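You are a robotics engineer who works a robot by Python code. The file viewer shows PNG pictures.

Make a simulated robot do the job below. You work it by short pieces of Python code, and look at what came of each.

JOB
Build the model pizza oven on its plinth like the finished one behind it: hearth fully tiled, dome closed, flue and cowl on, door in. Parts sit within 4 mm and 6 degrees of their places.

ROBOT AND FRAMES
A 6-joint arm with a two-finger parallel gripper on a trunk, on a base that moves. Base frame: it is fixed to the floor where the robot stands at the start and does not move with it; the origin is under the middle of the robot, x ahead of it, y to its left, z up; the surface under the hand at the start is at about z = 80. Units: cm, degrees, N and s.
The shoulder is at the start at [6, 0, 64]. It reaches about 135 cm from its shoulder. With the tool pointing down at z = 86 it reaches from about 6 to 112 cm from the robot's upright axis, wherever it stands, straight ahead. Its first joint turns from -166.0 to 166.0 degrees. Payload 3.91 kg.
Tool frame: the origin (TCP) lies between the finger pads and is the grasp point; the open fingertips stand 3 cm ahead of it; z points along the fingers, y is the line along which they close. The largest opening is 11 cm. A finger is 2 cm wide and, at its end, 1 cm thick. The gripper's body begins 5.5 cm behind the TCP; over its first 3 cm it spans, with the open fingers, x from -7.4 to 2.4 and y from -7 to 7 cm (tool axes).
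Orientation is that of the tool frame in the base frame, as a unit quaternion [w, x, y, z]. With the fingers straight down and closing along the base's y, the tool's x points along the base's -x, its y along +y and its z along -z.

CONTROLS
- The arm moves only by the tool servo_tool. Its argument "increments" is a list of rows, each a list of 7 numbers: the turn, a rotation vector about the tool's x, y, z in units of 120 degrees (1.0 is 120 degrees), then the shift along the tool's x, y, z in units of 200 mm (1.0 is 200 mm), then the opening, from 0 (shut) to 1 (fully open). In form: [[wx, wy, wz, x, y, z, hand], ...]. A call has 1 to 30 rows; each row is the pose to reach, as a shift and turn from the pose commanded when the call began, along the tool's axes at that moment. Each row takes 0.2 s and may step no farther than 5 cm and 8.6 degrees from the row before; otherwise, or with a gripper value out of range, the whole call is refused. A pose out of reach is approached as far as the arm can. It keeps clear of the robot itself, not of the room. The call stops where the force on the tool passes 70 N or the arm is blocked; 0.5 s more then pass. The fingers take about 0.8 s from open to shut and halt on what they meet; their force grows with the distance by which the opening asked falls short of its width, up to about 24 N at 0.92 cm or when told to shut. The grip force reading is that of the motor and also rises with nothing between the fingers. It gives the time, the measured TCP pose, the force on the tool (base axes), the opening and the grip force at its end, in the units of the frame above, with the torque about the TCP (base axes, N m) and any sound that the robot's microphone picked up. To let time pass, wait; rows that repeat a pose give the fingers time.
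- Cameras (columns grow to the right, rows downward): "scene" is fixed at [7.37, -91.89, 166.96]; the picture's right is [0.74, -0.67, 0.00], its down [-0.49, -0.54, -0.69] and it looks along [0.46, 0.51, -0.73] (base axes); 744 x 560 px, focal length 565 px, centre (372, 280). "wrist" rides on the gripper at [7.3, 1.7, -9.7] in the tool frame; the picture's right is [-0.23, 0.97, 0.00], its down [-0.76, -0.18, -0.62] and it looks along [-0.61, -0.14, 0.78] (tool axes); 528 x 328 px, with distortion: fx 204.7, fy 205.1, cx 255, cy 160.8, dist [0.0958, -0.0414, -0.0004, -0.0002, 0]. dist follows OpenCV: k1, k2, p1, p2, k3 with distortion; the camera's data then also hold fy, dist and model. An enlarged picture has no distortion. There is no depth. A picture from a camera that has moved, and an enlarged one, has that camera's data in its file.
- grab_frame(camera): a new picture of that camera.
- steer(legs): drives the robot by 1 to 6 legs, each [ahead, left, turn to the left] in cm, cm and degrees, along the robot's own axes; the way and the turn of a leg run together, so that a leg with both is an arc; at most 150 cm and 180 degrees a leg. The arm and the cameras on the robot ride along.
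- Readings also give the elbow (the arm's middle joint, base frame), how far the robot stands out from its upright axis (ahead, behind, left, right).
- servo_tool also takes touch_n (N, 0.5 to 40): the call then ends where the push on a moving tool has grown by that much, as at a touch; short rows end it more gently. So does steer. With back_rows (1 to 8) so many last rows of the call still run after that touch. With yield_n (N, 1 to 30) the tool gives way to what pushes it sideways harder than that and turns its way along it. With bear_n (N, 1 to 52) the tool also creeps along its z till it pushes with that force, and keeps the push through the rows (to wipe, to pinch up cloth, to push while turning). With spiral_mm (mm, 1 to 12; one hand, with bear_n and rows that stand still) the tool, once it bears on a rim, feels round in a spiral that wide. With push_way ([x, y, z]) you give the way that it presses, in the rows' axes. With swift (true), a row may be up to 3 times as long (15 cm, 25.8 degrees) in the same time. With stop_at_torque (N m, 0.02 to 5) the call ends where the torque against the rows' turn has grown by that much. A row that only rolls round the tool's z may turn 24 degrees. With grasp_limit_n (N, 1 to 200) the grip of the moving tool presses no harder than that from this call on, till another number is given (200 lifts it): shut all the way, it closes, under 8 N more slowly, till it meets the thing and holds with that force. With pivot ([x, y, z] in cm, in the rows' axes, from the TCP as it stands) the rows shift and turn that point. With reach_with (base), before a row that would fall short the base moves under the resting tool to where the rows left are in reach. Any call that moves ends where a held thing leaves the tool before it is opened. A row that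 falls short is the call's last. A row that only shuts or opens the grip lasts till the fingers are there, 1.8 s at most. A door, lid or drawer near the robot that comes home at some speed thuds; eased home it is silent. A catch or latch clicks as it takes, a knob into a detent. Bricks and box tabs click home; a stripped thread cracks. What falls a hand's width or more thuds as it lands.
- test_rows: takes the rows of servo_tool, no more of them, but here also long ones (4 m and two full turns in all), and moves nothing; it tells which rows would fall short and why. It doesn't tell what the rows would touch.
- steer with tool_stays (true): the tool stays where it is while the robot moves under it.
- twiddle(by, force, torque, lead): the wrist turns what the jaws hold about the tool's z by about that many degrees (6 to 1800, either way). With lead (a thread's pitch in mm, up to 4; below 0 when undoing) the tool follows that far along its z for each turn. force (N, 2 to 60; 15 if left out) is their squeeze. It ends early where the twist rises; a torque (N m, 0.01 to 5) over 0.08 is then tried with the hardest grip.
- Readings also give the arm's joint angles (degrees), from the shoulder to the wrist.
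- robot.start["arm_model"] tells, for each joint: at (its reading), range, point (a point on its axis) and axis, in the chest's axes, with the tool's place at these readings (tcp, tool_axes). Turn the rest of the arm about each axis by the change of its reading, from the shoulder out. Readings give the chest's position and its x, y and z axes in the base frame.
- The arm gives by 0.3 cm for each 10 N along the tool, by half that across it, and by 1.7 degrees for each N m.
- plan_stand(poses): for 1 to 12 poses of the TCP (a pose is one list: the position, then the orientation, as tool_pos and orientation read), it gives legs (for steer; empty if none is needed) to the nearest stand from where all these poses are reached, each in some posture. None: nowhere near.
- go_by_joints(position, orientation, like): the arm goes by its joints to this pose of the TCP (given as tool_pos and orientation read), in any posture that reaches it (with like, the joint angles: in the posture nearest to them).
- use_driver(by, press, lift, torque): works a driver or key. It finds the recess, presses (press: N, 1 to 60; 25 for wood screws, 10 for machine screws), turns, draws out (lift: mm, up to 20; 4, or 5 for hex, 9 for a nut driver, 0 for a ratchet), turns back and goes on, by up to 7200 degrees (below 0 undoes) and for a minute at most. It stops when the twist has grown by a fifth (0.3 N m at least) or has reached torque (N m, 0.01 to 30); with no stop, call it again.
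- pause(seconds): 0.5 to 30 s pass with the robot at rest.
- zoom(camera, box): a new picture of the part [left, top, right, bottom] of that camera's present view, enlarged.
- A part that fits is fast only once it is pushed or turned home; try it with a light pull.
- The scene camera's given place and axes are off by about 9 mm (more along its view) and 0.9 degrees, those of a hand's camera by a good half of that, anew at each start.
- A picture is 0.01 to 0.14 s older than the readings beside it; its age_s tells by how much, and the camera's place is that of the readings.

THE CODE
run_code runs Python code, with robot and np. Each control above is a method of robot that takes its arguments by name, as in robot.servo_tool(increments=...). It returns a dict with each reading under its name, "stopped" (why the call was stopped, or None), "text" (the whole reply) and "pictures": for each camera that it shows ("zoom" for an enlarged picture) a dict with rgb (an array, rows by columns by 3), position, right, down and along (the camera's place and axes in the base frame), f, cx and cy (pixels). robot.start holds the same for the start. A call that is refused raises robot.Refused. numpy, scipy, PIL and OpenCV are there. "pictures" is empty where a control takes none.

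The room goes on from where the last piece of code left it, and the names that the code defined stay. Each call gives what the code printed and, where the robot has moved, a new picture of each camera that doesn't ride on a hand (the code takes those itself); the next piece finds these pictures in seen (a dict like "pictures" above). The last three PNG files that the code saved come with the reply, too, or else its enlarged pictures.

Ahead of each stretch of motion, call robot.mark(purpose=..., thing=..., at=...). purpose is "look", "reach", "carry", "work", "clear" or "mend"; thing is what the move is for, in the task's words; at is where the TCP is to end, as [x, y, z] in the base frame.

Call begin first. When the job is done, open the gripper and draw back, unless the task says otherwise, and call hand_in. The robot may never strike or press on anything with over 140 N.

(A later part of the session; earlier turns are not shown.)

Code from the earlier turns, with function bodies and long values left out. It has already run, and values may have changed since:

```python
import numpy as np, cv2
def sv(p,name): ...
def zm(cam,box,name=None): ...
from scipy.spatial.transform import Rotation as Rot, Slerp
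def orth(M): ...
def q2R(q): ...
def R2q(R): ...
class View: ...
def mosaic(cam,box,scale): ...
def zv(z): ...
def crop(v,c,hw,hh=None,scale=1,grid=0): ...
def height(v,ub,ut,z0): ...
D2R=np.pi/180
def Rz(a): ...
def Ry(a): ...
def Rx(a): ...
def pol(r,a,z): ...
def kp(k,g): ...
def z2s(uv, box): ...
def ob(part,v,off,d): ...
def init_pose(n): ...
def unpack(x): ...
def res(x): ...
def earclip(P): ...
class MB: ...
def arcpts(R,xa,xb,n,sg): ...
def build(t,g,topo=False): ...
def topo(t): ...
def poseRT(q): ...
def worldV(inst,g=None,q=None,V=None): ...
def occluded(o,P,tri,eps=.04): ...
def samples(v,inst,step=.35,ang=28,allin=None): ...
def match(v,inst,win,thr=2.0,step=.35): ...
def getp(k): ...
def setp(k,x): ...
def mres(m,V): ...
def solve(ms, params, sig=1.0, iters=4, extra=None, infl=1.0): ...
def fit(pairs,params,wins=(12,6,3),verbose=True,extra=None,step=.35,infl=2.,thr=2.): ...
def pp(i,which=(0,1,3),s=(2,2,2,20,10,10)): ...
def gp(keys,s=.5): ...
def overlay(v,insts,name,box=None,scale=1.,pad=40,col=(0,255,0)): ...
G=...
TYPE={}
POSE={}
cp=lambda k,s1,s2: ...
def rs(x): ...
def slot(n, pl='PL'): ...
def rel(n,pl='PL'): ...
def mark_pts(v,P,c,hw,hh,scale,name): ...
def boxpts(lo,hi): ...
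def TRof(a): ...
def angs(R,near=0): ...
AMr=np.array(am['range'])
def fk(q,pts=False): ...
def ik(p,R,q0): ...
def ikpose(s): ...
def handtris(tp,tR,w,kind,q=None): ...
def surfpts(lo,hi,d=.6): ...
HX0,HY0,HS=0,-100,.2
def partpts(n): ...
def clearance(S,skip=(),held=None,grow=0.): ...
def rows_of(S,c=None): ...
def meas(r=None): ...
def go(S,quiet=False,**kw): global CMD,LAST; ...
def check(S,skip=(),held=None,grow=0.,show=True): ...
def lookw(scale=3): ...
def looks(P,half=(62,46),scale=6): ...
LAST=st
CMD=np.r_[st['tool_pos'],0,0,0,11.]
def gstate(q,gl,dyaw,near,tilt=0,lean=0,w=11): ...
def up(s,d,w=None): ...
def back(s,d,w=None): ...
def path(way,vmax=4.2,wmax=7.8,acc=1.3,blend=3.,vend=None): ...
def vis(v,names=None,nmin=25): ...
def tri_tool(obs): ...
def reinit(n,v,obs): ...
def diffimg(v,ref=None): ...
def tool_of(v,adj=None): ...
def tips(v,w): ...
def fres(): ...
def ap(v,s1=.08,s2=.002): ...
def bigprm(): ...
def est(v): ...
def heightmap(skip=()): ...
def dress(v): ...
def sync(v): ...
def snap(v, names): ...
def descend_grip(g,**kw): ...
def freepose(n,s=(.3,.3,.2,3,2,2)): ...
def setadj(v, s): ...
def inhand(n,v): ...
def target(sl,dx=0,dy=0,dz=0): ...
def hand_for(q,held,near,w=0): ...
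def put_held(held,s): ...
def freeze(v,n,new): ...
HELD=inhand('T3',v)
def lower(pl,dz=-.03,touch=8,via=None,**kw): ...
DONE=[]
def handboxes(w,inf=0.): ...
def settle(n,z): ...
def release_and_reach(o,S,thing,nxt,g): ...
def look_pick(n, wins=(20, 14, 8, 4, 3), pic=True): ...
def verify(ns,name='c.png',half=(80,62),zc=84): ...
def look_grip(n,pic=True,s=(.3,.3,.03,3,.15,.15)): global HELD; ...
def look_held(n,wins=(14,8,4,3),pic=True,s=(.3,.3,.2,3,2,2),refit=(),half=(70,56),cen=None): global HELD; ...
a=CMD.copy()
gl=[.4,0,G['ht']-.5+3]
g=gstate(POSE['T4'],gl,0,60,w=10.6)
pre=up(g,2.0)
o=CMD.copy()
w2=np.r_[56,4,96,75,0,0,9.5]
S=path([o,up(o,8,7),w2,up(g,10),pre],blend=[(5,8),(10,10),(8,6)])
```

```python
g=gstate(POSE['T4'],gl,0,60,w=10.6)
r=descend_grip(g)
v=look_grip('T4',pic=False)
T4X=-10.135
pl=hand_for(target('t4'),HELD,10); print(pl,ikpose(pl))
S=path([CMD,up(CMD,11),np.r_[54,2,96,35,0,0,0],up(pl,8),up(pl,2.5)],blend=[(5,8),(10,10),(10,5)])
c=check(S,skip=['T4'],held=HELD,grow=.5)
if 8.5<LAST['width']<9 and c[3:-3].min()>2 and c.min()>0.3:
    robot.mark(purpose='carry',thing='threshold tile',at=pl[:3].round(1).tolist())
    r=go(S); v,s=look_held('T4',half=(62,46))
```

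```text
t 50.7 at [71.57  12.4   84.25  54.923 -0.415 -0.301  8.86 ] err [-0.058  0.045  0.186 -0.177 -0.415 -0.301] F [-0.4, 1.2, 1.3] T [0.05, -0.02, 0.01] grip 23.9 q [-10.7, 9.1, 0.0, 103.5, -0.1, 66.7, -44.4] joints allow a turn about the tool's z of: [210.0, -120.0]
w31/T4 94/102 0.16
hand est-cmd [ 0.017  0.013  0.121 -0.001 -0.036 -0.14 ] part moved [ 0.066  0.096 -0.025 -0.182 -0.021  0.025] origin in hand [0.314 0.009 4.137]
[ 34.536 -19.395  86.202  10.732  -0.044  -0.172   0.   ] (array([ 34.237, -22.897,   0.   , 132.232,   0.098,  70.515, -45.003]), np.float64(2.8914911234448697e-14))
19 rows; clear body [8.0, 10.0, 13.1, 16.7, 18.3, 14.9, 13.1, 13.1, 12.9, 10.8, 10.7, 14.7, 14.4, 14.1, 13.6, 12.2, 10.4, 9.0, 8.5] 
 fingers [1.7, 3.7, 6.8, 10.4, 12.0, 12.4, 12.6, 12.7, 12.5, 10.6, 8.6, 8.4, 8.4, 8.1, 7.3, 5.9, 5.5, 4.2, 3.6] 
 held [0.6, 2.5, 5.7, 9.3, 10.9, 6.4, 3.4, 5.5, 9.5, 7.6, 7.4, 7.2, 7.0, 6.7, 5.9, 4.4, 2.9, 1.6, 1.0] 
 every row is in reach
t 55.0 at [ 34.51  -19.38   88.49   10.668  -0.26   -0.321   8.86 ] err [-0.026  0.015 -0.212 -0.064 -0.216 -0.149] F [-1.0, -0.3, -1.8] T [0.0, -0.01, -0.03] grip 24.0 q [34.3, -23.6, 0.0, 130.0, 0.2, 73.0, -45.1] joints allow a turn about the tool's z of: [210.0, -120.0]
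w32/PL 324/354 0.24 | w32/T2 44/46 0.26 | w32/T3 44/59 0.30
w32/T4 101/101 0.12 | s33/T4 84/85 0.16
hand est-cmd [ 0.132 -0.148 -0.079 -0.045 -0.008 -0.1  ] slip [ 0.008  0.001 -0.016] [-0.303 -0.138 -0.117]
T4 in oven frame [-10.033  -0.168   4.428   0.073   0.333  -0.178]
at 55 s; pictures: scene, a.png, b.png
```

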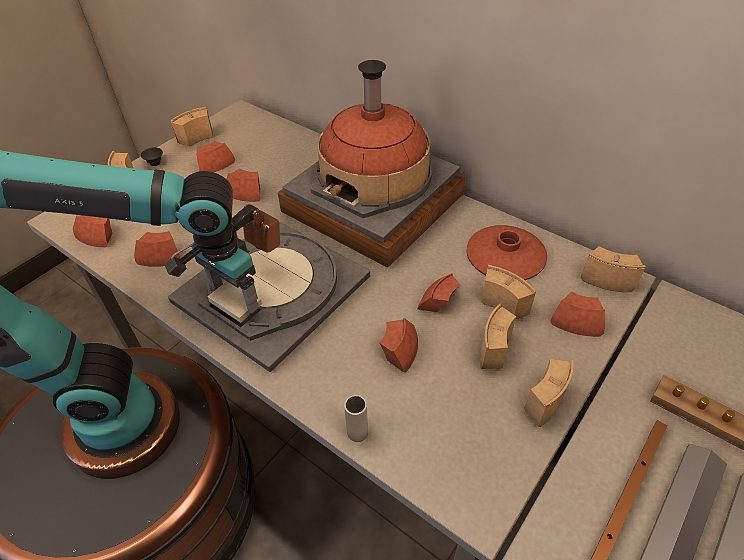

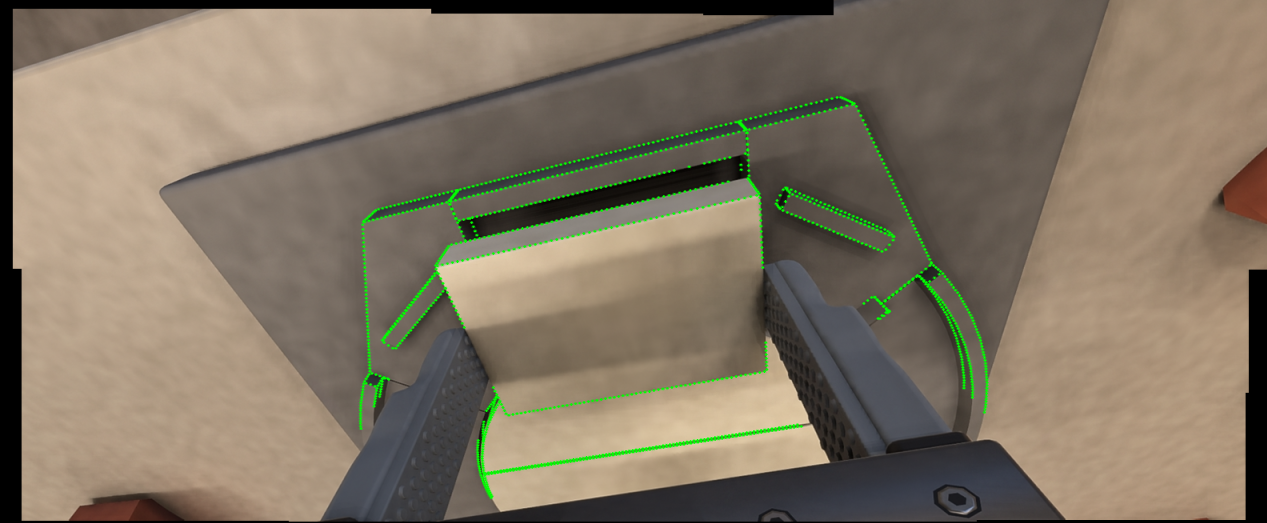

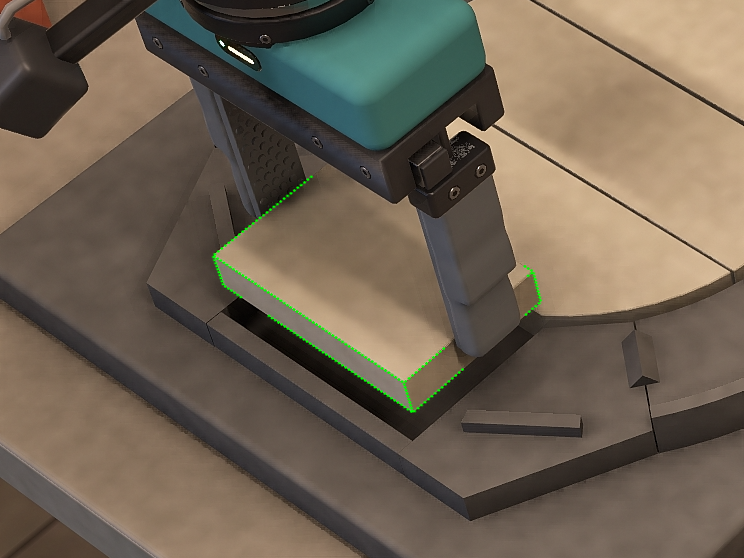

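```python
pl=hand_for(target('t4'),HELD,CMD[3])
r=go(path([CMD,up(pl,1.55)],vmax=.4,acc=.2),touch_n=6)
v,s=look_held('T4',half=(62,46),pic=False)
pl=hand_for(target('t4'),HELD,CMD[3]); d=pl-CMD; print(d)
if np.abs(d[:2]).max()<.1:
    a=CMD.copy(); a[:2]+=d[:2]*.8; a[2]=G['zt']+G['pz']+3+.02
    r=go(path([CMD,np.r_[a[:2],CMD[2]-.25,a[3:]],a],vmax=.35,acc=.2,blend=.1),touch_n=5)
    v,s=look_held('T4',half=(62,46))
```

```text
t 56.8 at [ 34.41  -19.16   87.67   10.668  -0.271  -0.435   8.86 ] err [-0.14   0.212 -0.066  0.053  0.076 -0.4  ] F [0.8, -0.1, -1.7] T [0.0, 0.02, 0.01] grip 23.6 q [34.2, -23.6, 0.0, 131.0, 0.2, 72.1, -45.0] joints allow a turn about the tool's z of: [210.0, -120.0]
w34/PL 331/365 0.23 | w34/T2 41/43 0.30 | w34/T3 47/62 0.29
w34/T4 92/92 0.14 | s35/T4 61/62 0.13
hand est-cmd [-0.014  0.014  0.015  0.081  0.282 -0.251] slip [0. 0. 0.] [-0.037  0.045 -0.009]
T4 in oven frame [-10.128   0.036   3.556   0.09    0.351  -0.143]
[ 0.01  -0.012 -1.565 -0.09  -0.319  0.206  0.   ]
STOPPED clock: 58.2
tool_pos: [34.52, -19.15, 87.37]
orientation: [0.002, -0.093, 0.996, -0.002]
force: [0.0, -0.8, -1.8]
torque: [0.04, 0.03, -0.01]
width: 8.86
gripper_force: 24.6
joint angles: [33.9, -23.6, 0.0, 131.3, -0.1, 71.8, -44.6]
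elbow: [-10.1, 10.75, 120.06]
joints allow a turn about the tool's z of: [210.0, -120.0]
robot x, y, heading: [-0.27, 0.36, -0.1]
stands out: [47.0, 30.5, 30.5, 30.5]
chest position: [6.01, 0.04, 64.04]
chest axes: [[1.0, 0.0, -0.001], [0.0, 1.0, 0.0], [0.001, 0.0, 1.0]]
stopped in row 4: the force on the tool changed by as much as was asked; the commanded pose now lies on the row's line, as far along as the tool got
w36/PL 314/343 0.23 | w36/T3 19/26 0.12
w36/T4 94/94 0.11 | s37/T4 54/55 0.19
hand est-cmd [ 0.048 -0.144  0.044  0.006  0.064  0.067] slip [ 0.007  0.002 -0.007] [-0.026  0.181  0.02 ]
T4 in oven frame [-10.102   0.086   3.226   0.048   0.199   0.16 ]
at 58 s; pictures: scene, a.png, b.png
```

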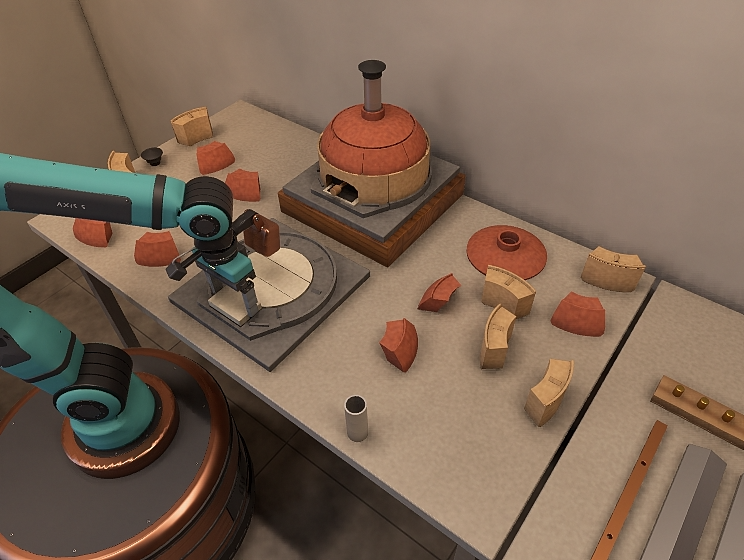

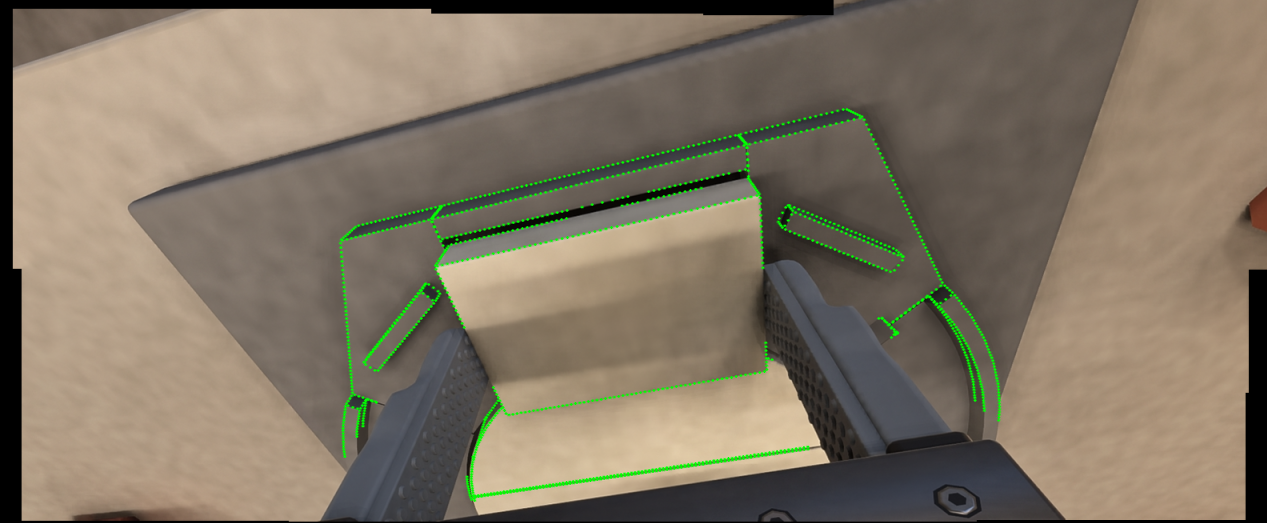

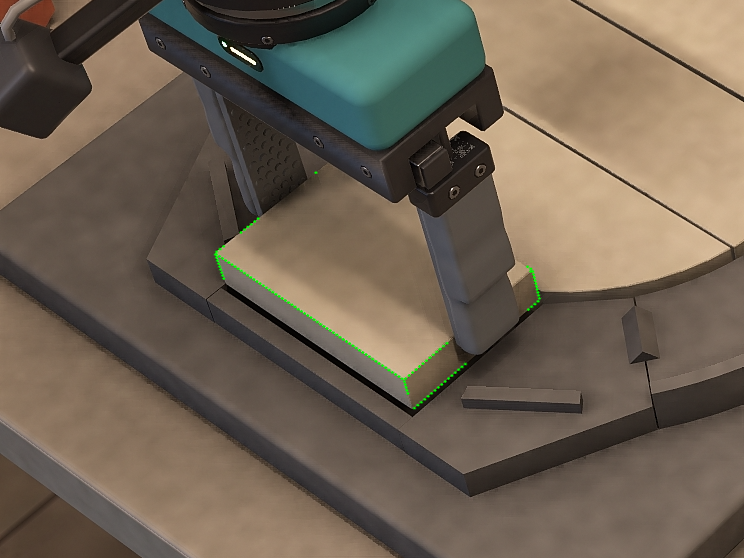

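```python
pl=hand_for(target('t4'),HELD,CMD[3]); d=pl-CMD; print(d)
a=CMD.copy(); a[:2]+=d[:2]*1.1; b=a.copy(); b[2]=G['zt']+G['pz']+3+.02
r=go(np.r_[[a,up(a,-.05)],path([up(a,-.05),b],vmax=.3,acc=.1)],touch_n=5)
v,s=look_held('T4',half=(62,46))
```

```text
[-0.028 -0.076 -1.234 -0.048 -0.225 -0.121  0.   ]
t 60.6 at [ 34.49  -19.26   86.25   10.668  -0.249  -0.207   8.86 ] err [-0.048  0.119 -0.02  -0.006 -0.064 -0.067] F [0.8, 0.0, -0.8] T [0.12, -0.04, -0.06] grip 24.0 q [34.0, -23.2, 0.0, 132.2, -0.1, 70.5, -44.7] joints allow a turn about the tool's z of: [210.0, -120.0]
w38/PL 328/360 0.21 | w38/T3 24/45 1.48
w38/T4 73/75 0.06 | s39/T4 41/41 0.14
hand est-cmd [ 0.023  0.028  0.066 -0.001  0.052  0.043] slip [ 0.003 -0.001  0.008] [ 0.041  0.151 -0.024]
T4 in oven frame [-10.127   0.035   2.14    0.07    0.173   0.354]
at 61 s; pictures: scene, a.png, b.png
```

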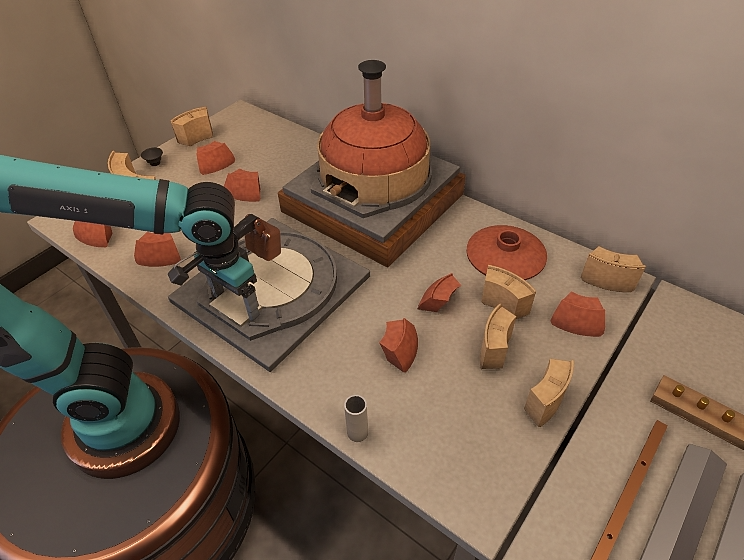

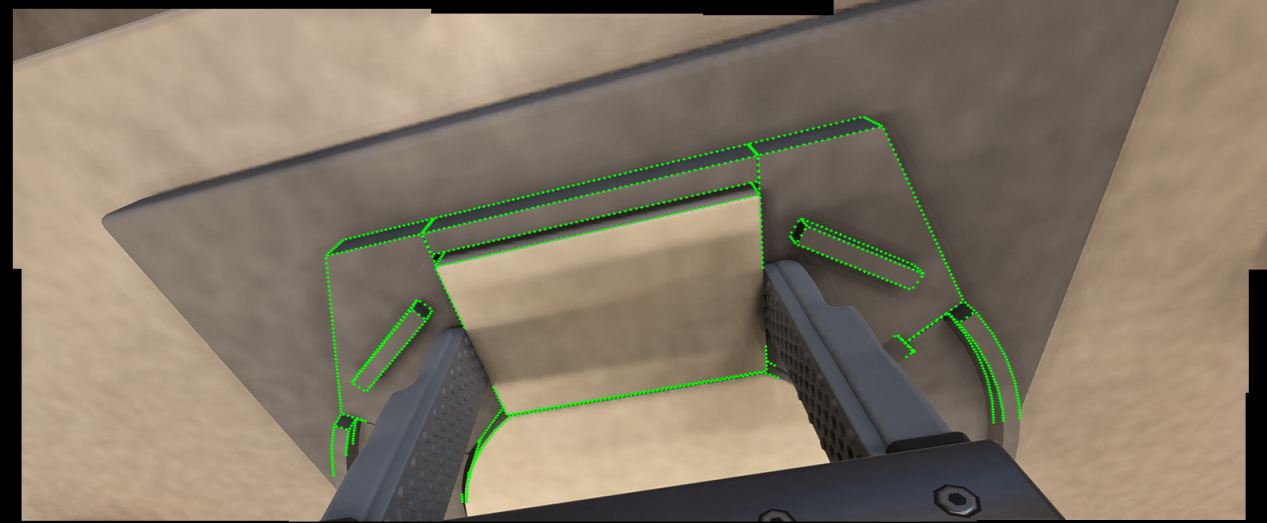

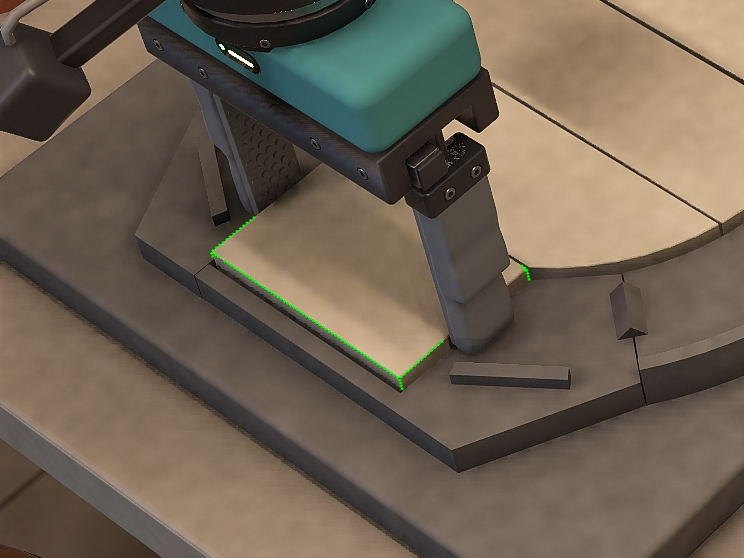

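```python
def plan(a,b,skip=(),held=None,vias=(),axis_a=False,axis_b=False,need=2.5,grow=1.5,lift=3.,drop=2.,show=True,zmin=0,bl=(5,10,10,5)):
    # lowest arch from a to b that clears everything; leaves a and meets b straight (vertical, or along the fingers)
    Hm=heightmap(skip); k=int(round(grow/HS)); Hg=cv2.dilate(Hm,cv2.getStructuringElement(cv2.MORPH_ELLIPSE,(2*k+1,2*k+1)))
    body=np.concatenate([surfpts(*x,1.2) for x in handboxes(0)[:5]]); hp=partpts(held[0])[::2]@held[1].T+held[2] if held else np.zeros((0,3))
    def cl(s,Hh):
        P=np.concatenate([body,hp]+[surfpts(*x,1.) for x in handboxes(s[6] if not held else LAST['width'])[5:]])@TRof(s[3:6]).T+s[:3]
        return (P[:,2]-Hh[np.clip(np.round((P[:,0]-HX0)/HS).astype(int),0,749),np.clip(np.round((P[:,1]-HY0)/HS).astype(int),0,899)]).min()
    def rise(s,z,ax): return back(s,(z-s[2])/-TRof(s[3:6])[2,2]) if ax else up(s,z-s[2])
    for z in np.arange(max(a[2]+lift,b[2]+drop,zmin),130,1.):
        A_,B_=rise(a,z,axis_a),rise(b,z,axis_b); way=[a,A_]
        for x,y,f in vias: m=A_*(1-f)+B_*f; m[:2]=x,y; way.append(m)
        way+=[B_,b]
        S=path(way,blend=[bl[:2]]+[(14,14)]*len(vias)+[bl[2:]])
        def off(s,e,E_):
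            d=(E_[:3]-e[:3])/np.linalg.norm(E_[:3]-e[:3]); r=s[:3]-e[:3]; return np.linalg.norm(r-d*(r@d))+abs(s[3]-e[3])*.1
        Sd_=np.concatenate([np.linspace(p,q,3)[1:] for p,q in zip(np.r_[[a],S[:-1]],S)])
        mid=[s for s in Sd_ if off(s,a,A_)>.35 and off(s,b,B_)>.35]
        cm=[cl(s,Hg)-min(need,.8+min(off(s,a,A_),off(s,b,B_))*.4) for s in mid]
        if min(cm)>=0: break
    else: raise RuntimeError('no clear path')
    t=robot.test_rows(increments=rows_of(S[:30],a))['text'] if np.allclose(a[:6],CMD[:6]) else ''
    q=[ikpose(s) for s in S[::3]]+[ikpose(S[-1])]; Q=np.array([x[0] for x in q]); bad=max(x[1] for x in q)>.01 or ((Q<AMr[:,0]+2)|(Q>AMr[:,1]-2))[:,[0,1,3,4,5,6]].any()
    if show: print('plan: %d rows, top z %.1f, least clearance on the way %.1f;'%(len(S),z,min(cl(s,Hg) for s in mid)),t,'; elbow min %.0f'%Q[:,3].min(),'JOINTS BAD' if bad else '')
    plan.ok=(not bad) and t in('','every row is in reach')
    return S
settle('T4',G['hs']); DONE.append('T4')
GW=[10.5,0,6.0]
g=gstate(POSE['W2'],GW,90,10,w=6.4); pre=up(g,5.4); print(g,clearance([g],grow=.4))
o=CMD.copy(); o[6]=9.6
S=plan(o,pre); print(S[:,[0,1,2,3,6]].round(1))
```

```text
[  64.885  -59.005   86.072 -153.062    0.       0.       6.4  ] [[ 4.02  3.   99.  ]]
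plan: 26 rows, top z 93.5, least clearance on the way 1.9; every row is in reach ; elbow min 75 
[[  34.6  -19.4   87.2   10.7    9.6]
 [  34.6  -19.4   89.3   10.5    9.6]
 [  35.4  -20.4   92.1    6.3    9.5]
 [  36.8  -22.3   93.3   -1.4    9.4]
 [  38.2  -24.1   93.5   -9.1    9.2]
 [  39.6  -26.    93.5  -16.8    9.1]
 [  41.1  -27.9   93.5  -24.4    8.9]
 [  42.5  -29.7   93.5  -32.1    8.8]
 [  43.9  -31.6   93.5  -39.8    8.6]
 [  45.3  -33.4   93.5  -47.5    8.5]
 [  46.8  -35.3   93.5  -55.2    8.3]
 [  48.2  -37.2   93.5  -62.9    8.2]
 [  49.6  -39.    93.5  -70.6    8. ]
 [  51.   -40.9   93.5  -78.3    7.9]
 [  52.5  -42.8   93.5  -86.     7.7]
 [  53.9  -44.6   93.5  -93.7    7.6]
 [  55.3  -46.5   93.5 -101.4    7.4]
 [  56.7  -48.4   93.5 -109.1    7.3]
 [  58.2  -50.2   93.5 -116.8    7.1]
 [  59.6  -52.1   93.5 -124.5    7. ]
 [  61.   -53.9   93.5 -132.1    6.8]
 [  62.4  -55.8   93.4 -139.6    6.7]
 [  63.5  -57.2   93.2 -145.7    6.5]
 [  64.3  -58.3   92.8 -150.1    6.5]
 [  64.8  -58.9   92.1 -152.8    6.4]
 [  64.9  -59.    91.5 -153.1    6.4]]
at 61 s; pictures: scene
```

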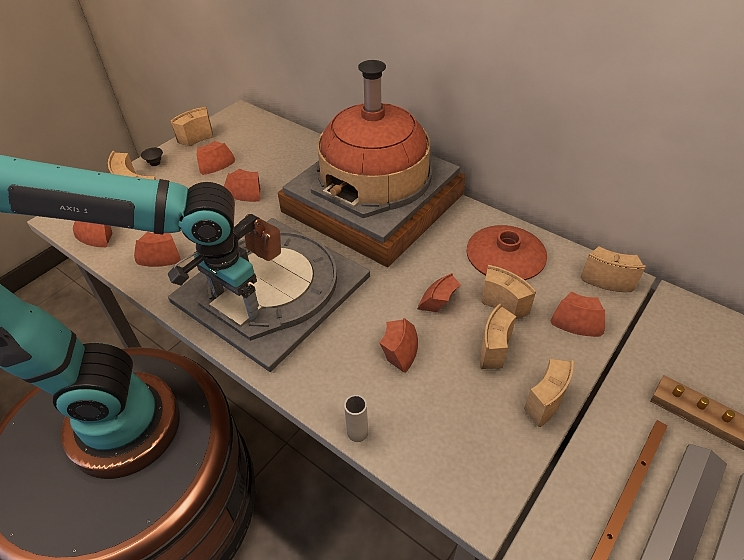

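```python
def side(n,psi):
    return min((90,-90),key=lambda d:abs((POSE[n][3]+d-psi+180)%360-180))
def gwall(n,psi,lean=0,gl=GW,w=6.4):
    s=gstate(POSE[n],gl,side(n,psi),psi,lean=lean,w=w); return s
g=gwall('W2',27); pre=up(g,5.4); print(g,clearance([g],grow=.4))
S=plan(o,pre,drop=3.5)
if plan.ok:
    r=release_and_reach(o,S,'threshold tile','wall block',g)
    v,s=look_pick('W2')
```

```text
[ 64.885 -59.005  86.072  26.938   0.      0.      6.4  ] [[ 1.82  3.   99.  ]]
plan: 18 rows, top z 95.0, least clearance on the way 2.1; every row is in reach ; elbow min 74 
t 66.3 at [ 64.66  -58.97   91.78   26.821  -0.414  -0.255   6.47 ] err [-0.225  0.035  0.308 -0.116 -0.414 -0.255] F [0.0, 0.2, -0.5] T [0.01, 0.02, 0.02] grip 0.0 q [45.1, 23.3, 0.0, 75.6, 0.1, 80.4, -72.0] joints allow a turn about the tool's z of: [240.0, -100.0]
w41/D1 113/140 0.15 | w41/D2 47/47 0.12 | w41/W1 40/40 0.39 | w41/W2 215/236 0.40 | w41/W3 128/157 0.51
hand est-cmd [-0.14   0.143  0.367 -0.114 -0.365 -0.161] part moved [0.009 0.003 0.    0.03  0.    0.   ]
at 66 s; pictures: scene, a.png, b.png
```

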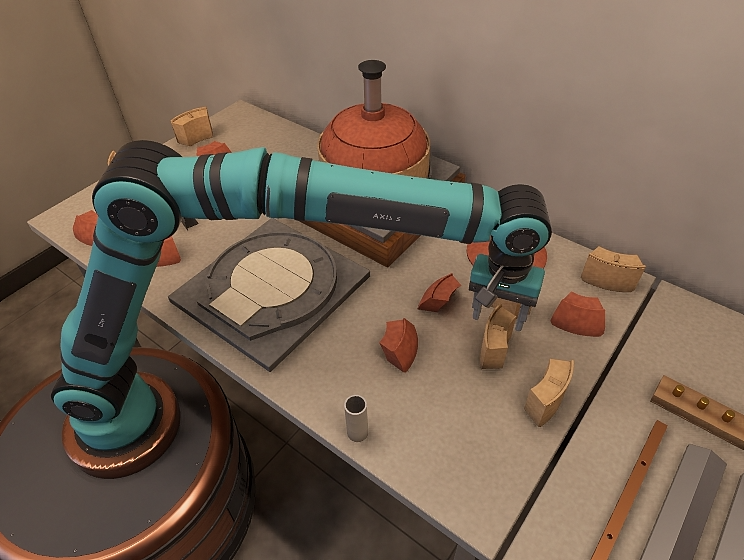

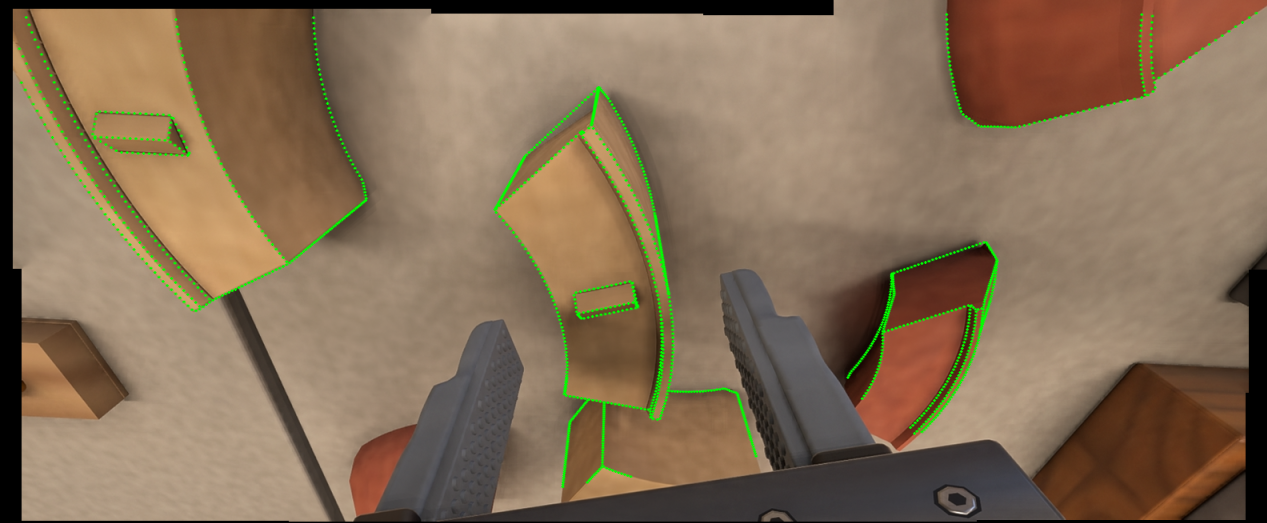

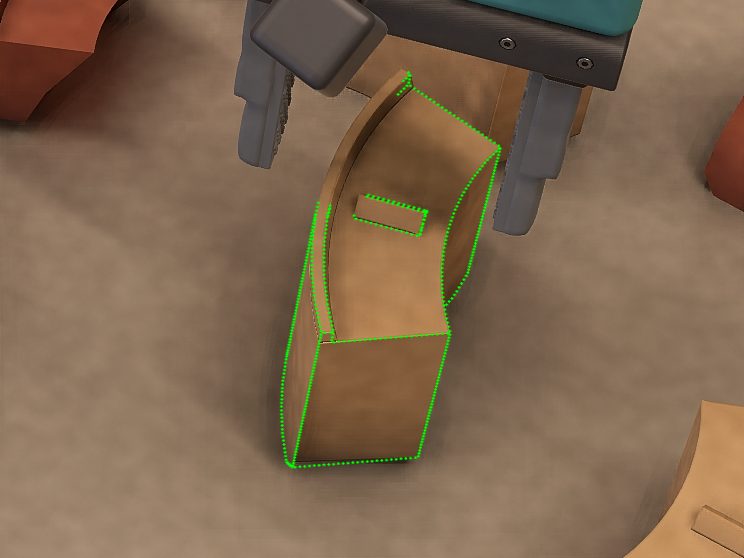

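```python
def descend_grip(g,**kw):
    S=path([CMD,g],vmax=2.2,acc=.8,vend=.5); c=g.copy(); c[6]=0
    return go(np.r_[S,[c]],**kw)
def carry(n,thing,sl,psi,wr,hover=1.4,out=0.,final=0.04,refit=(),dyv=0.,**kw):
    global pl
    if not wr[0]<LAST['width']<wr[1]: print('unexpected width',LAST['width']); return None,None
    pl=hand_for(target(sl,final),HELD,psi); pre=hand_for(target(sl,out,dyv,hover),HELD,psi)
    S=plan(CMD,pre,skip=[n],held=HELD,**kw); print('place',pl)
    if not plan.ok: return None,None
    robot.mark(purpose='carry',thing=thing,at=pl[:3].round(1).tolist())
    r=go(S)
    if r['stopped']: return None,None
    return look_held(n,refit=refit,half=(62,46))
g=gwall('W2',27)
r=descend_grip(g); v=look_grip('W2',pic=False)
v,s=carry('W2','wall block','w2',23,(3.6,4.1),out=.05,drop=4)
```

```text
t 68.8 at [ 64.76  -59.02   85.9    26.822   0.138   0.085   3.93 ] err [-0.129 -0.016 -0.172 -0.145  0.138  0.085] F [-2.2, 1.0, -0.4] T [0.01, -0.04, -0.02] grip 24.3 q [45.1, 24.4, 0.0, 80.0, 0.0, 75.5, -72.0] joints allow a turn about the tool's z of: [240.0, -100.0]
w42/D1 80/92 0.16 | w42/W2 153/165 0.51 | w42/W3 61/63 0.38
hand est-cmd [-0.111  0.03  -0.027 -0.111  0.239  0.137] part moved [-0.01   0.122  0.004  0.054  0.082 -0.138] origin in hand [ -0.166 -10.488   5.924]
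plan: 20 rows, top z 94.6, least clearance on the way 2.6; every row is in reach ; elbow min 78 
place [39.933 -7.991 89.217 23.242  0.229  0.298  0.   ]
t 74.0 at [39.86  -8.17  90.41  23.541  0.07   0.337  3.93 ] err [-0.069 -0.188 -0.207  0.299 -0.159  0.039] F [-0.6, -0.2, -4.5] T [0.03, 0.0, 0.02] grip 24.2 q [13.3, -23.4, 0.0, 127.8, -0.3, 75.8, -36.9] joints allow a turn about the tool's z of: [210.0, -130.0]
w43/PL 293/371 0.31 | w43/T1 59/66 0.26 | w43/T2 68/84 0.13 | w43/T3 73/93 0.33 | w43/T4 42/43 0.20
w43/W2 153/160 0.34 | s44/W2 153/168 0.29
hand est-cmd [ 0.022 -0.238 -0.086  0.36  -0.201  0.129] slip [0.011 0.027 0.006] [-0.181  0.152 -0.078]
W2 in oven frame [  0.006  -0.173   4.523 103.295  -0.131   0.249]
at 74 s; pictures: scene, a.png, b.png
```

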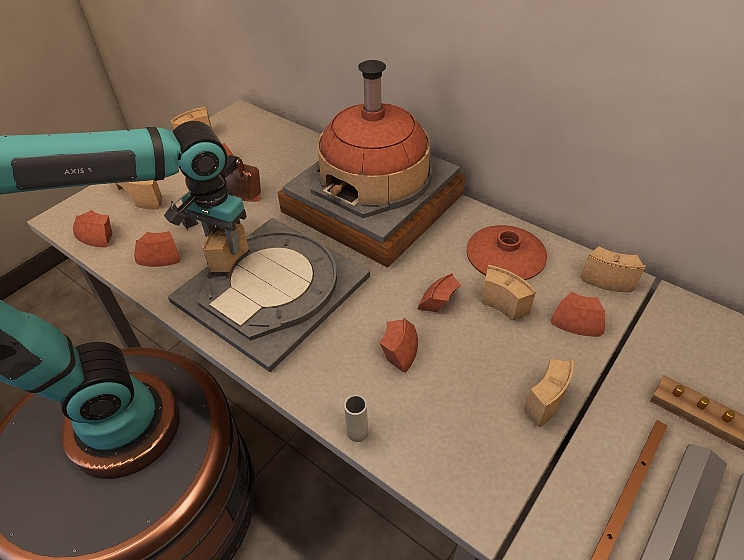

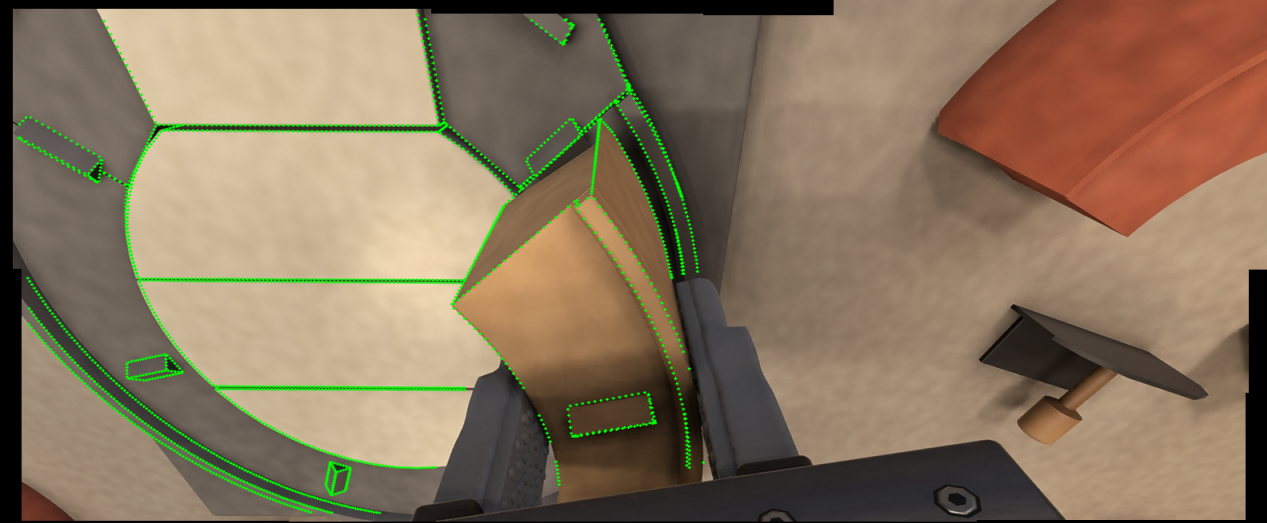

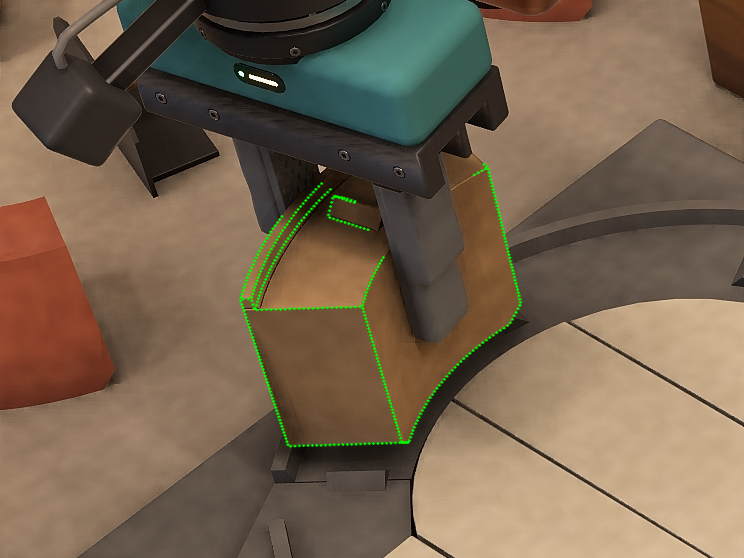

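```python
def err(n,sl,q=None):
    t=slot(sl); R,p=poseRT(POSE[n] if q is None else q); c=np.array({'wall':[10.5,0,0],'arch':[9.3,0,0],'dome':[9.6,0,0]}.get(TYPE[n],[0,0,0.]))
    d=Rz(t[3]).T@(R@c+p-(Rz(t[3])@c+t[:3])); return np.r_[d,Rot.from_matrix(Rz(t[3]).T@R).as_rotvec()/D2R]
def setdown(n,sl,final=.08,dy=0.,mid=None,dz=-.05,touch=9,hmid=.75,refit=(),pic=True):
    global pl
    pl=hand_for(target(sl,final,dy),HELD,CMD[3]); m=hand_for(target(sl,final if mid is None else mid,dy,hmid),HELD,CMD[3])
    r=lower(pl,dz=dz,touch=touch,via=[m]); v,s=look_held(n,half=(62,46),refit=refit,pic=pic); print('error in its place (out, sideways, up, rx, ry, yaw)',err(n,sl)); return v,s
v,s=setdown('W2','w2')
```

```text
t 75.7 at [39.76  -7.71  89.23  23.182 -0.066  0.247  3.93 ] err [-0.17   0.248  0.091  0.017 -0.114  0.102] F [1.3, -3.3, -1.8] T [-0.13, 0.01, 0.1] grip 23.7 q [12.9, -23.4, 0.0, 129.1, -0.1, 74.3, -36.1] joints allow a turn about the tool's z of: [200.0, -130.0]
w45/PL 235/304 0.42 | w45/T1 52/60 0.32 | w45/T2 68/83 0.21 | w45/T3 73/92 0.37 | w45/T4 41/42 0.34
w45/W2 144/159 0.35 | s46/W2 139/171 0.50
hand est-cmd [-0.017  0.024  0.13   0.023 -0.062 -0.093] slip [ 0.014 -0.006 -0.005] [0.035 0.062 0.048]
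W2 in oven frame [ -0.027   0.092   3.275 102.832  -0.078  -0.066]
error in its place (out, sideways, up, rx, ry, yaw) [ 0.096  0.001  0.079 -0.03   0.098 -0.025]
at 76 s; pictures: scene, a.png, b.png
```

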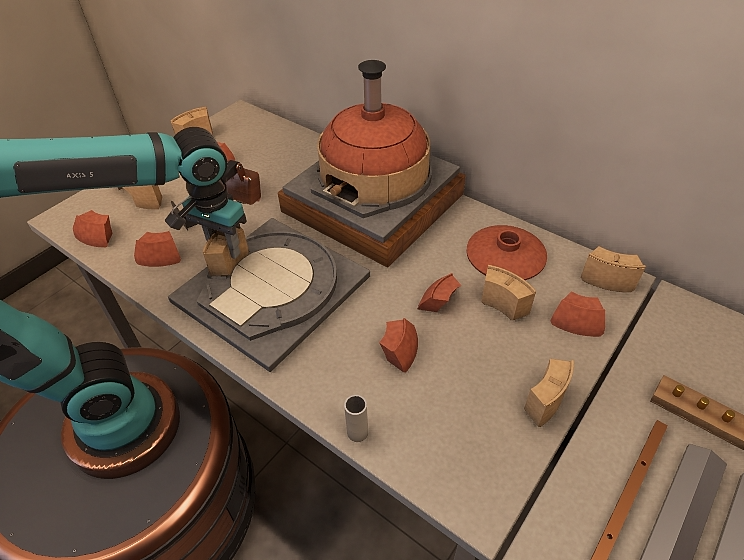

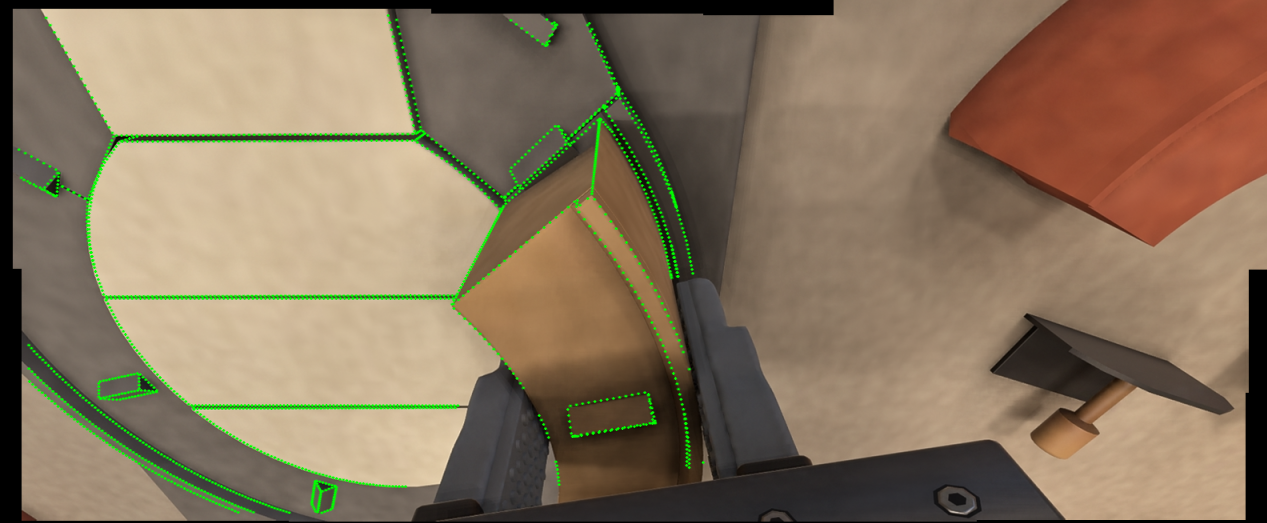

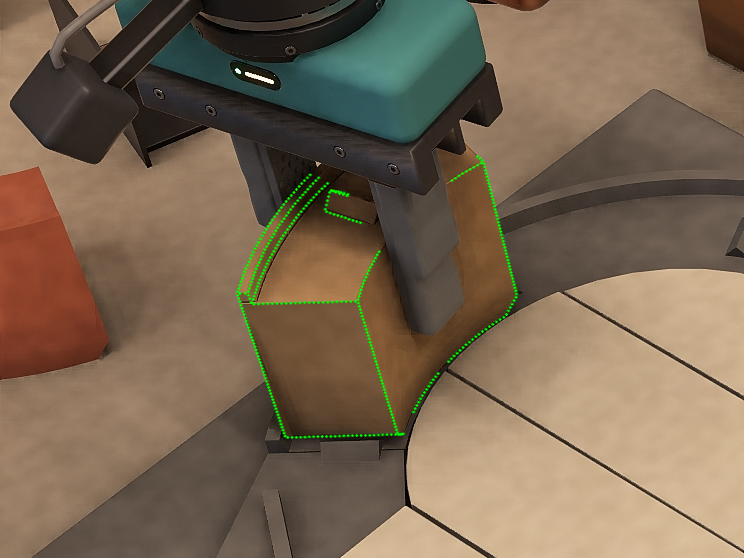

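```python
SLOT={'T1':'t1','T2':'t2','T3':'t3','T4':'t4'}
def placed(n,sl):
    settle(n,slot(sl)[2]); SLOT[n]=sl
    if n not in DONE: DONE.append(n)
def verify(ns,name='c.png',half=(72,60),zc=87):
    sc=looks(POSE['PL'][:3]+[-1,0,zc],half=half); ns=vis(sc,ns,30)
    if ns:
        fit([(sc,n) for n in ns],sum([pp(n,(0,1,2,3) if TYPE[n] not in('cap','flue','cowl') else (0,1,2),(.2,.2,.02,1.5)) for n in ns],[]),wins=(8,4,3),verbose=False)
        for n in ns: print('  ',n,SLOT[n],err(n,SLOT[n])[[0,1,2,5]])
        if name: overlay(sc,ns,name,box=[0,0,*sc.img.shape[1::-1]])
    return sc
def next_part(prev,thing,n,nxt,g,pre,wopen=5.6,check_ns=None,**kw):
    o=CMD.copy(); o[6]=wopen
    print('grasp',g,clearance([g],skip=[n],grow=.4)); S=plan(o,pre,**kw)
    if not plan.ok: return None,None
    r=release_and_reach(o,S,thing,nxt,g)
    if r['stopped']: return None,None
    v,s=look_pick(n); verify(check_ns or [prev],name=None); return v,s
placed('W2','w2')
g=gwall('W5',0); pre=up(g,5.4)
v,s=next_part('W2','wall block','W5','wall block',g,pre,drop=3.5,lift=7,check_ns=['W2','T4'])
```

```text
grasp [60.992 43.476 86.072 -1.778  0.     0.     6.4  ] [[ 9.3  3.  99. ]]
plan: 20 rows, top z 98.3, least clearance on the way 1.5; every row is in reach ; elbow min 92 
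t 81.6 at [61.22  43.55  91.18  -2.177  0.115  0.002  6.39 ] err [ 0.228  0.074 -0.292 -0.399  0.115  0.002] F [-0.1, -0.6, 0.3] T [0.0, 0.0, -0.01] grip 0.0 q [-38.3, 10.9, 0.0, 93.6, 0.0, 75.2, 40.4] joints allow a turn about the tool's z of: [130.0, -210.0]
w48/D4 148/169 0.37 | w48/W5 216/239 0.35
hand est-cmd [ 0.144 -0.214 -0.13  -0.237  0.305  0.089] part moved [0.01  0.016 0.    0.003 0.    0.   ]
   W2 w2 [-0.024  0.018 -0.006 -0.043]
   T4 t4 [ 0.016  0.074  0.004 -0.039]
at 82 s; pictures: scene, a.png, b.png
```

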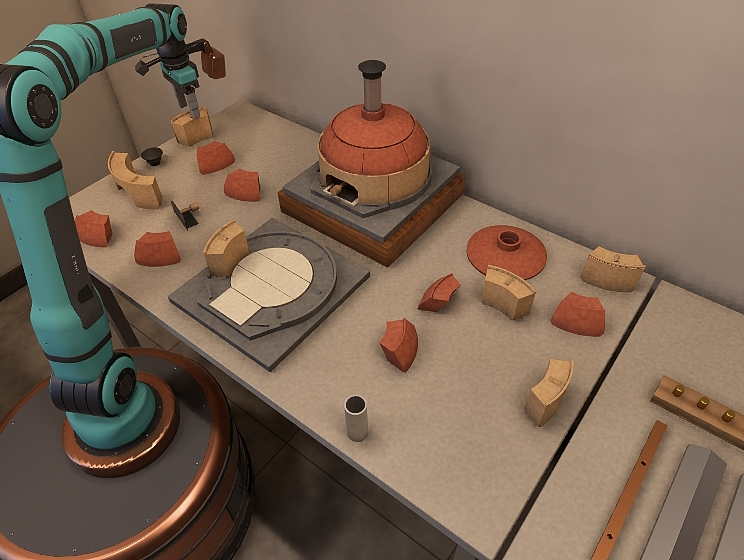

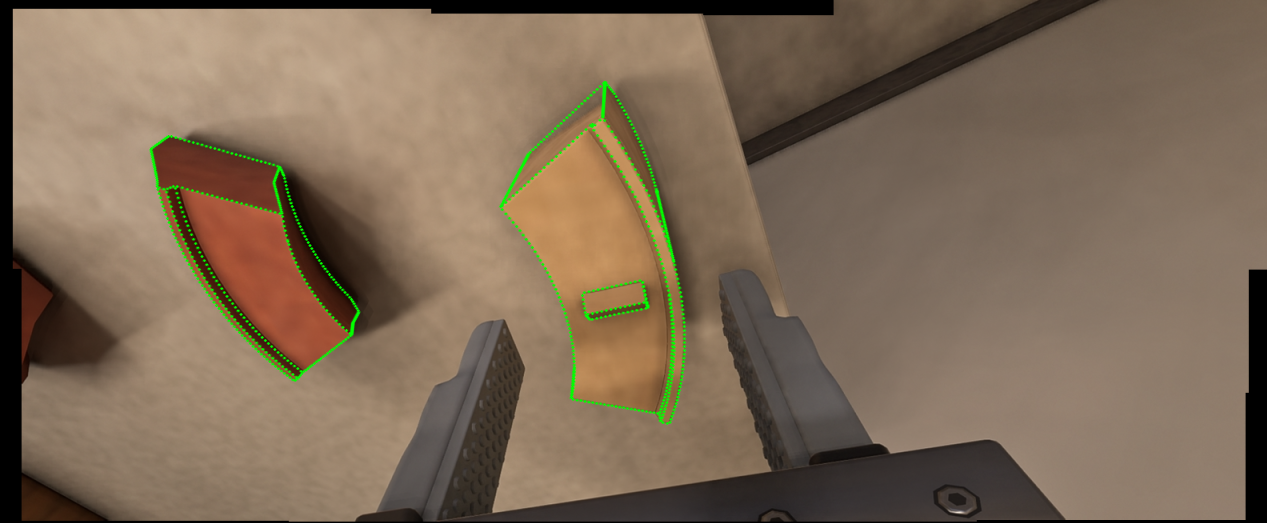

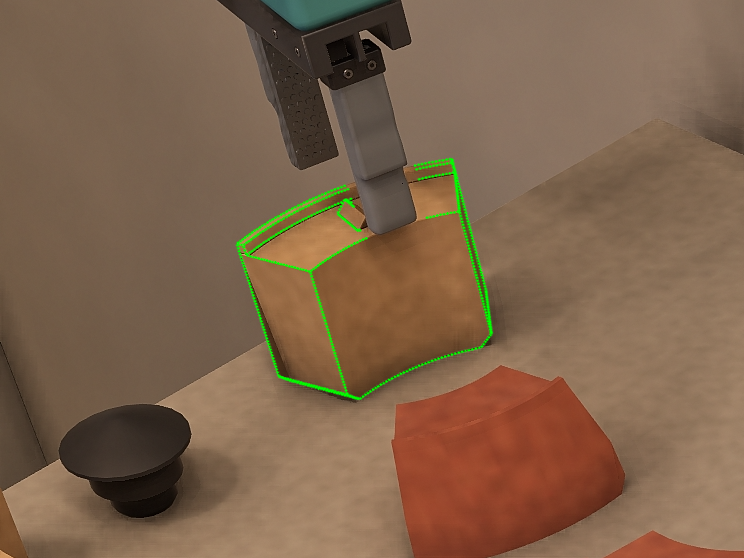

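```python
def plan(a,b,skip=(),held=None,vias=(),da=None,db=None,need=2.5,grow=1.5,lift=3.,drop=2.,show=True,zmin=0,bl=(5,10,10,5),near=.35,vend=None):
    Hm=heightmap(skip); dil=lambda g_:cv2.dilate(Hm,cv2.getStructuringElement(cv2.MORPH_ELLIPSE,(2*int(round(g_/HS))+1,)*2)); Hg=dil(grow)
    body=np.concatenate([surfpts(*x,1.2) for x in handboxes(0)[:5]]); hp=partpts(held[0])[::2]@held[1].T+held[2] if held else np.zeros((0,3))
    def cl(s,Hh):
        P=np.concatenate([body,hp]+[surfpts(*x,1.) for x in handboxes(s[6] if not held else LAST['width'])[5:]])@TRof(s[3:6]).T+s[:3]
        return (P[:,2]-Hh[np.clip(np.round((P[:,0]-HX0)/HS).astype(int),0,749),np.clip(np.round((P[:,1]-HY0)/HS).astype(int),0,899)]).min()
    def rise(s,z,d):
        d=np.array([0,0,1.]) if d is None else (-TRof(s[3:6])[:,2] if isinstance(d,str) else np.array(d,float)); s=s.copy(); s[:3]+=d/d[2]*(z-s[2]); return s
    for z in np.arange(max(a[2]+lift,b[2]+drop,zmin),130,1.):
        A_,B_=rise(a,z,da),rise(b,z,db); way=[a,A_]
        for x,y,f in vias: m=A_*(1-f)+B_*f; m[:2]=x,y; way.append(m)
        way+=[B_,b]
        S=path(way,blend=[bl[:2]]+[(14,14)]*len(vias)+[bl[2:]],vend=vend)
        def off(s,e,E_):
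            d=(E_[:3]-e[:3])/np.linalg.norm(E_[:3]-e[:3]); r=s[:3]-e[:3]; return np.linalg.norm(r-d*(r@d))+np.abs(s[3:6]-e[3:6]).max()*.1
        Sd_=np.concatenate([np.linspace(p,q,3)[1:] for p,q in zip(np.r_[[a],S[:-1]],S)])
        mid=[s for s in Sd_ if off(s,a,A_)>near and off(s,b,B_)>near]
        cm=[cl(s,Hg)-min(need,.8+min(off(s,a,A_),off(s,b,B_))*.4) for s in mid]
        if min(cm)>=0: break
    else: raise RuntimeError('no clear path')
    t=robot.test_rows(increments=rows_of(S[:30],a))['text'] if np.allclose(a[:6],CMD[:6]) else ''
    q=[ikpose(s) for s in S[::3]]+[ikpose(S[-1])]; Q=np.array([x[0] for x in q]); bad=max(x[1] for x in q)>.01 or ((Q<AMr[:,0]+2)|(Q>AMr[:,1]-2))[:,[0,1,3,4,5,6]].any()
    if show: print('plan: %d rows, top z %.1f, least clearance on the way %.1f;'%(len(S),z,min(cl(s,Hg) for s in mid)),t,'; elbow min %.0f'%Q[:,3].min(),'JOINTS BAD' if bad else '')
    plan.ok=(not bad) and t in('','every row is in reach')
    return S
def sdir(sl,out,dy): return Rz(slot(sl)[3])@[out,dy,1]
def setdown(n,sl,final=.02,dy=0.,mid=(.12,0),dz=-.03,touch=9,hmid=.65,refit=(),pic=True):
    global pl
    pl=hand_for(target(sl,final,dy),HELD,CMD[3]); m=hand_for(target(sl,mid[0],dy+mid[1],hmid),HELD,CMD[3])
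    r=lower(pl,dz=dz,touch=touch,via=[m]); v,s=look_held(n,half=(62,46),refit=refit,pic=pic); print('error in its place (out, sideways, up, rx, ry, yaw)',err(n,sl)); return v,s
g=gwall('W5',0)
r=descend_grip(g); v=look_grip('W5',pic=False)
v,s=carry('W5','wall block','w1',-28,(3.6,4.1),out=.5,dyv=-.4,hover=1.5,db=sdir('w1',.15,-.2),drop=4,vend=.6)
print(err('W5','w1'))
```

```text
t 83.9 at [61.05  43.81  86.21  -1.719 -0.002  0.115  3.93 ] err [ 0.049  0.317  0.138  0.056 -0.002  0.115] F [-0.9, 0.3, 1.8] T [-0.03, 0.06, -0.04] grip 23.7 q [-38.6, 12.0, 0.0, 97.7, -0.1, 70.1, 40.3] joints allow a turn about the tool's z of: [130.0, -210.0]
w50/D4 136/155 0.18 | w50/W5 138/158 0.41
hand est-cmd [-0.083 -0.009  0.098  0.068 -0.074  0.059] part moved [ 0.018  0.018 -0.019  0.069 -0.107 -0.103] origin in hand [ -0.094 -10.462   6.13 ]
plan: 22 rows, top z 98.9, least clearance on the way 6.4; every row is in reach ; elbow min 90 
place [ 49.068  -8.285  89.387 -28.022   0.03    0.165   0.   ]
t 89.5 at [ 49.46   -7.81   91.15  -27.905  -0.167   0.195   3.93 ] err [-0.177  0.257  0.263  0.117 -0.196  0.03 ] F [-0.3, 0.1, -5.2] T [0.03, 0.03, -0.06] grip 24.5 q [10.2, -13.8, 0.0, 120.1, -0.2, 73.9, 17.9] joints allow a turn about the tool's z of: [150.0, -190.0]
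w51/PL 188/273 0.73 | w51/T1 35/71 1.49 | w51/T2 65/81 0.34 | w51/T3 63/79 0.15 | w51/W2 99/101 0.35
w51/W5 143/161 0.40 | s52/W5 175/184 0.29
hand est-cmd [-0.084  0.073  0.298  0.022 -0.034 -0.143] slip [ 0.044 -0.008  0.017] [0.022 0.383 0.063]
W5 in oven frame [ 0.528  0.235  4.965 51.387  0.064  0.238]
[ 0.513 -0.274  1.776  0.24   0.056 -0.041]
at 90 s; pictures: scene, a.png, b.png
```

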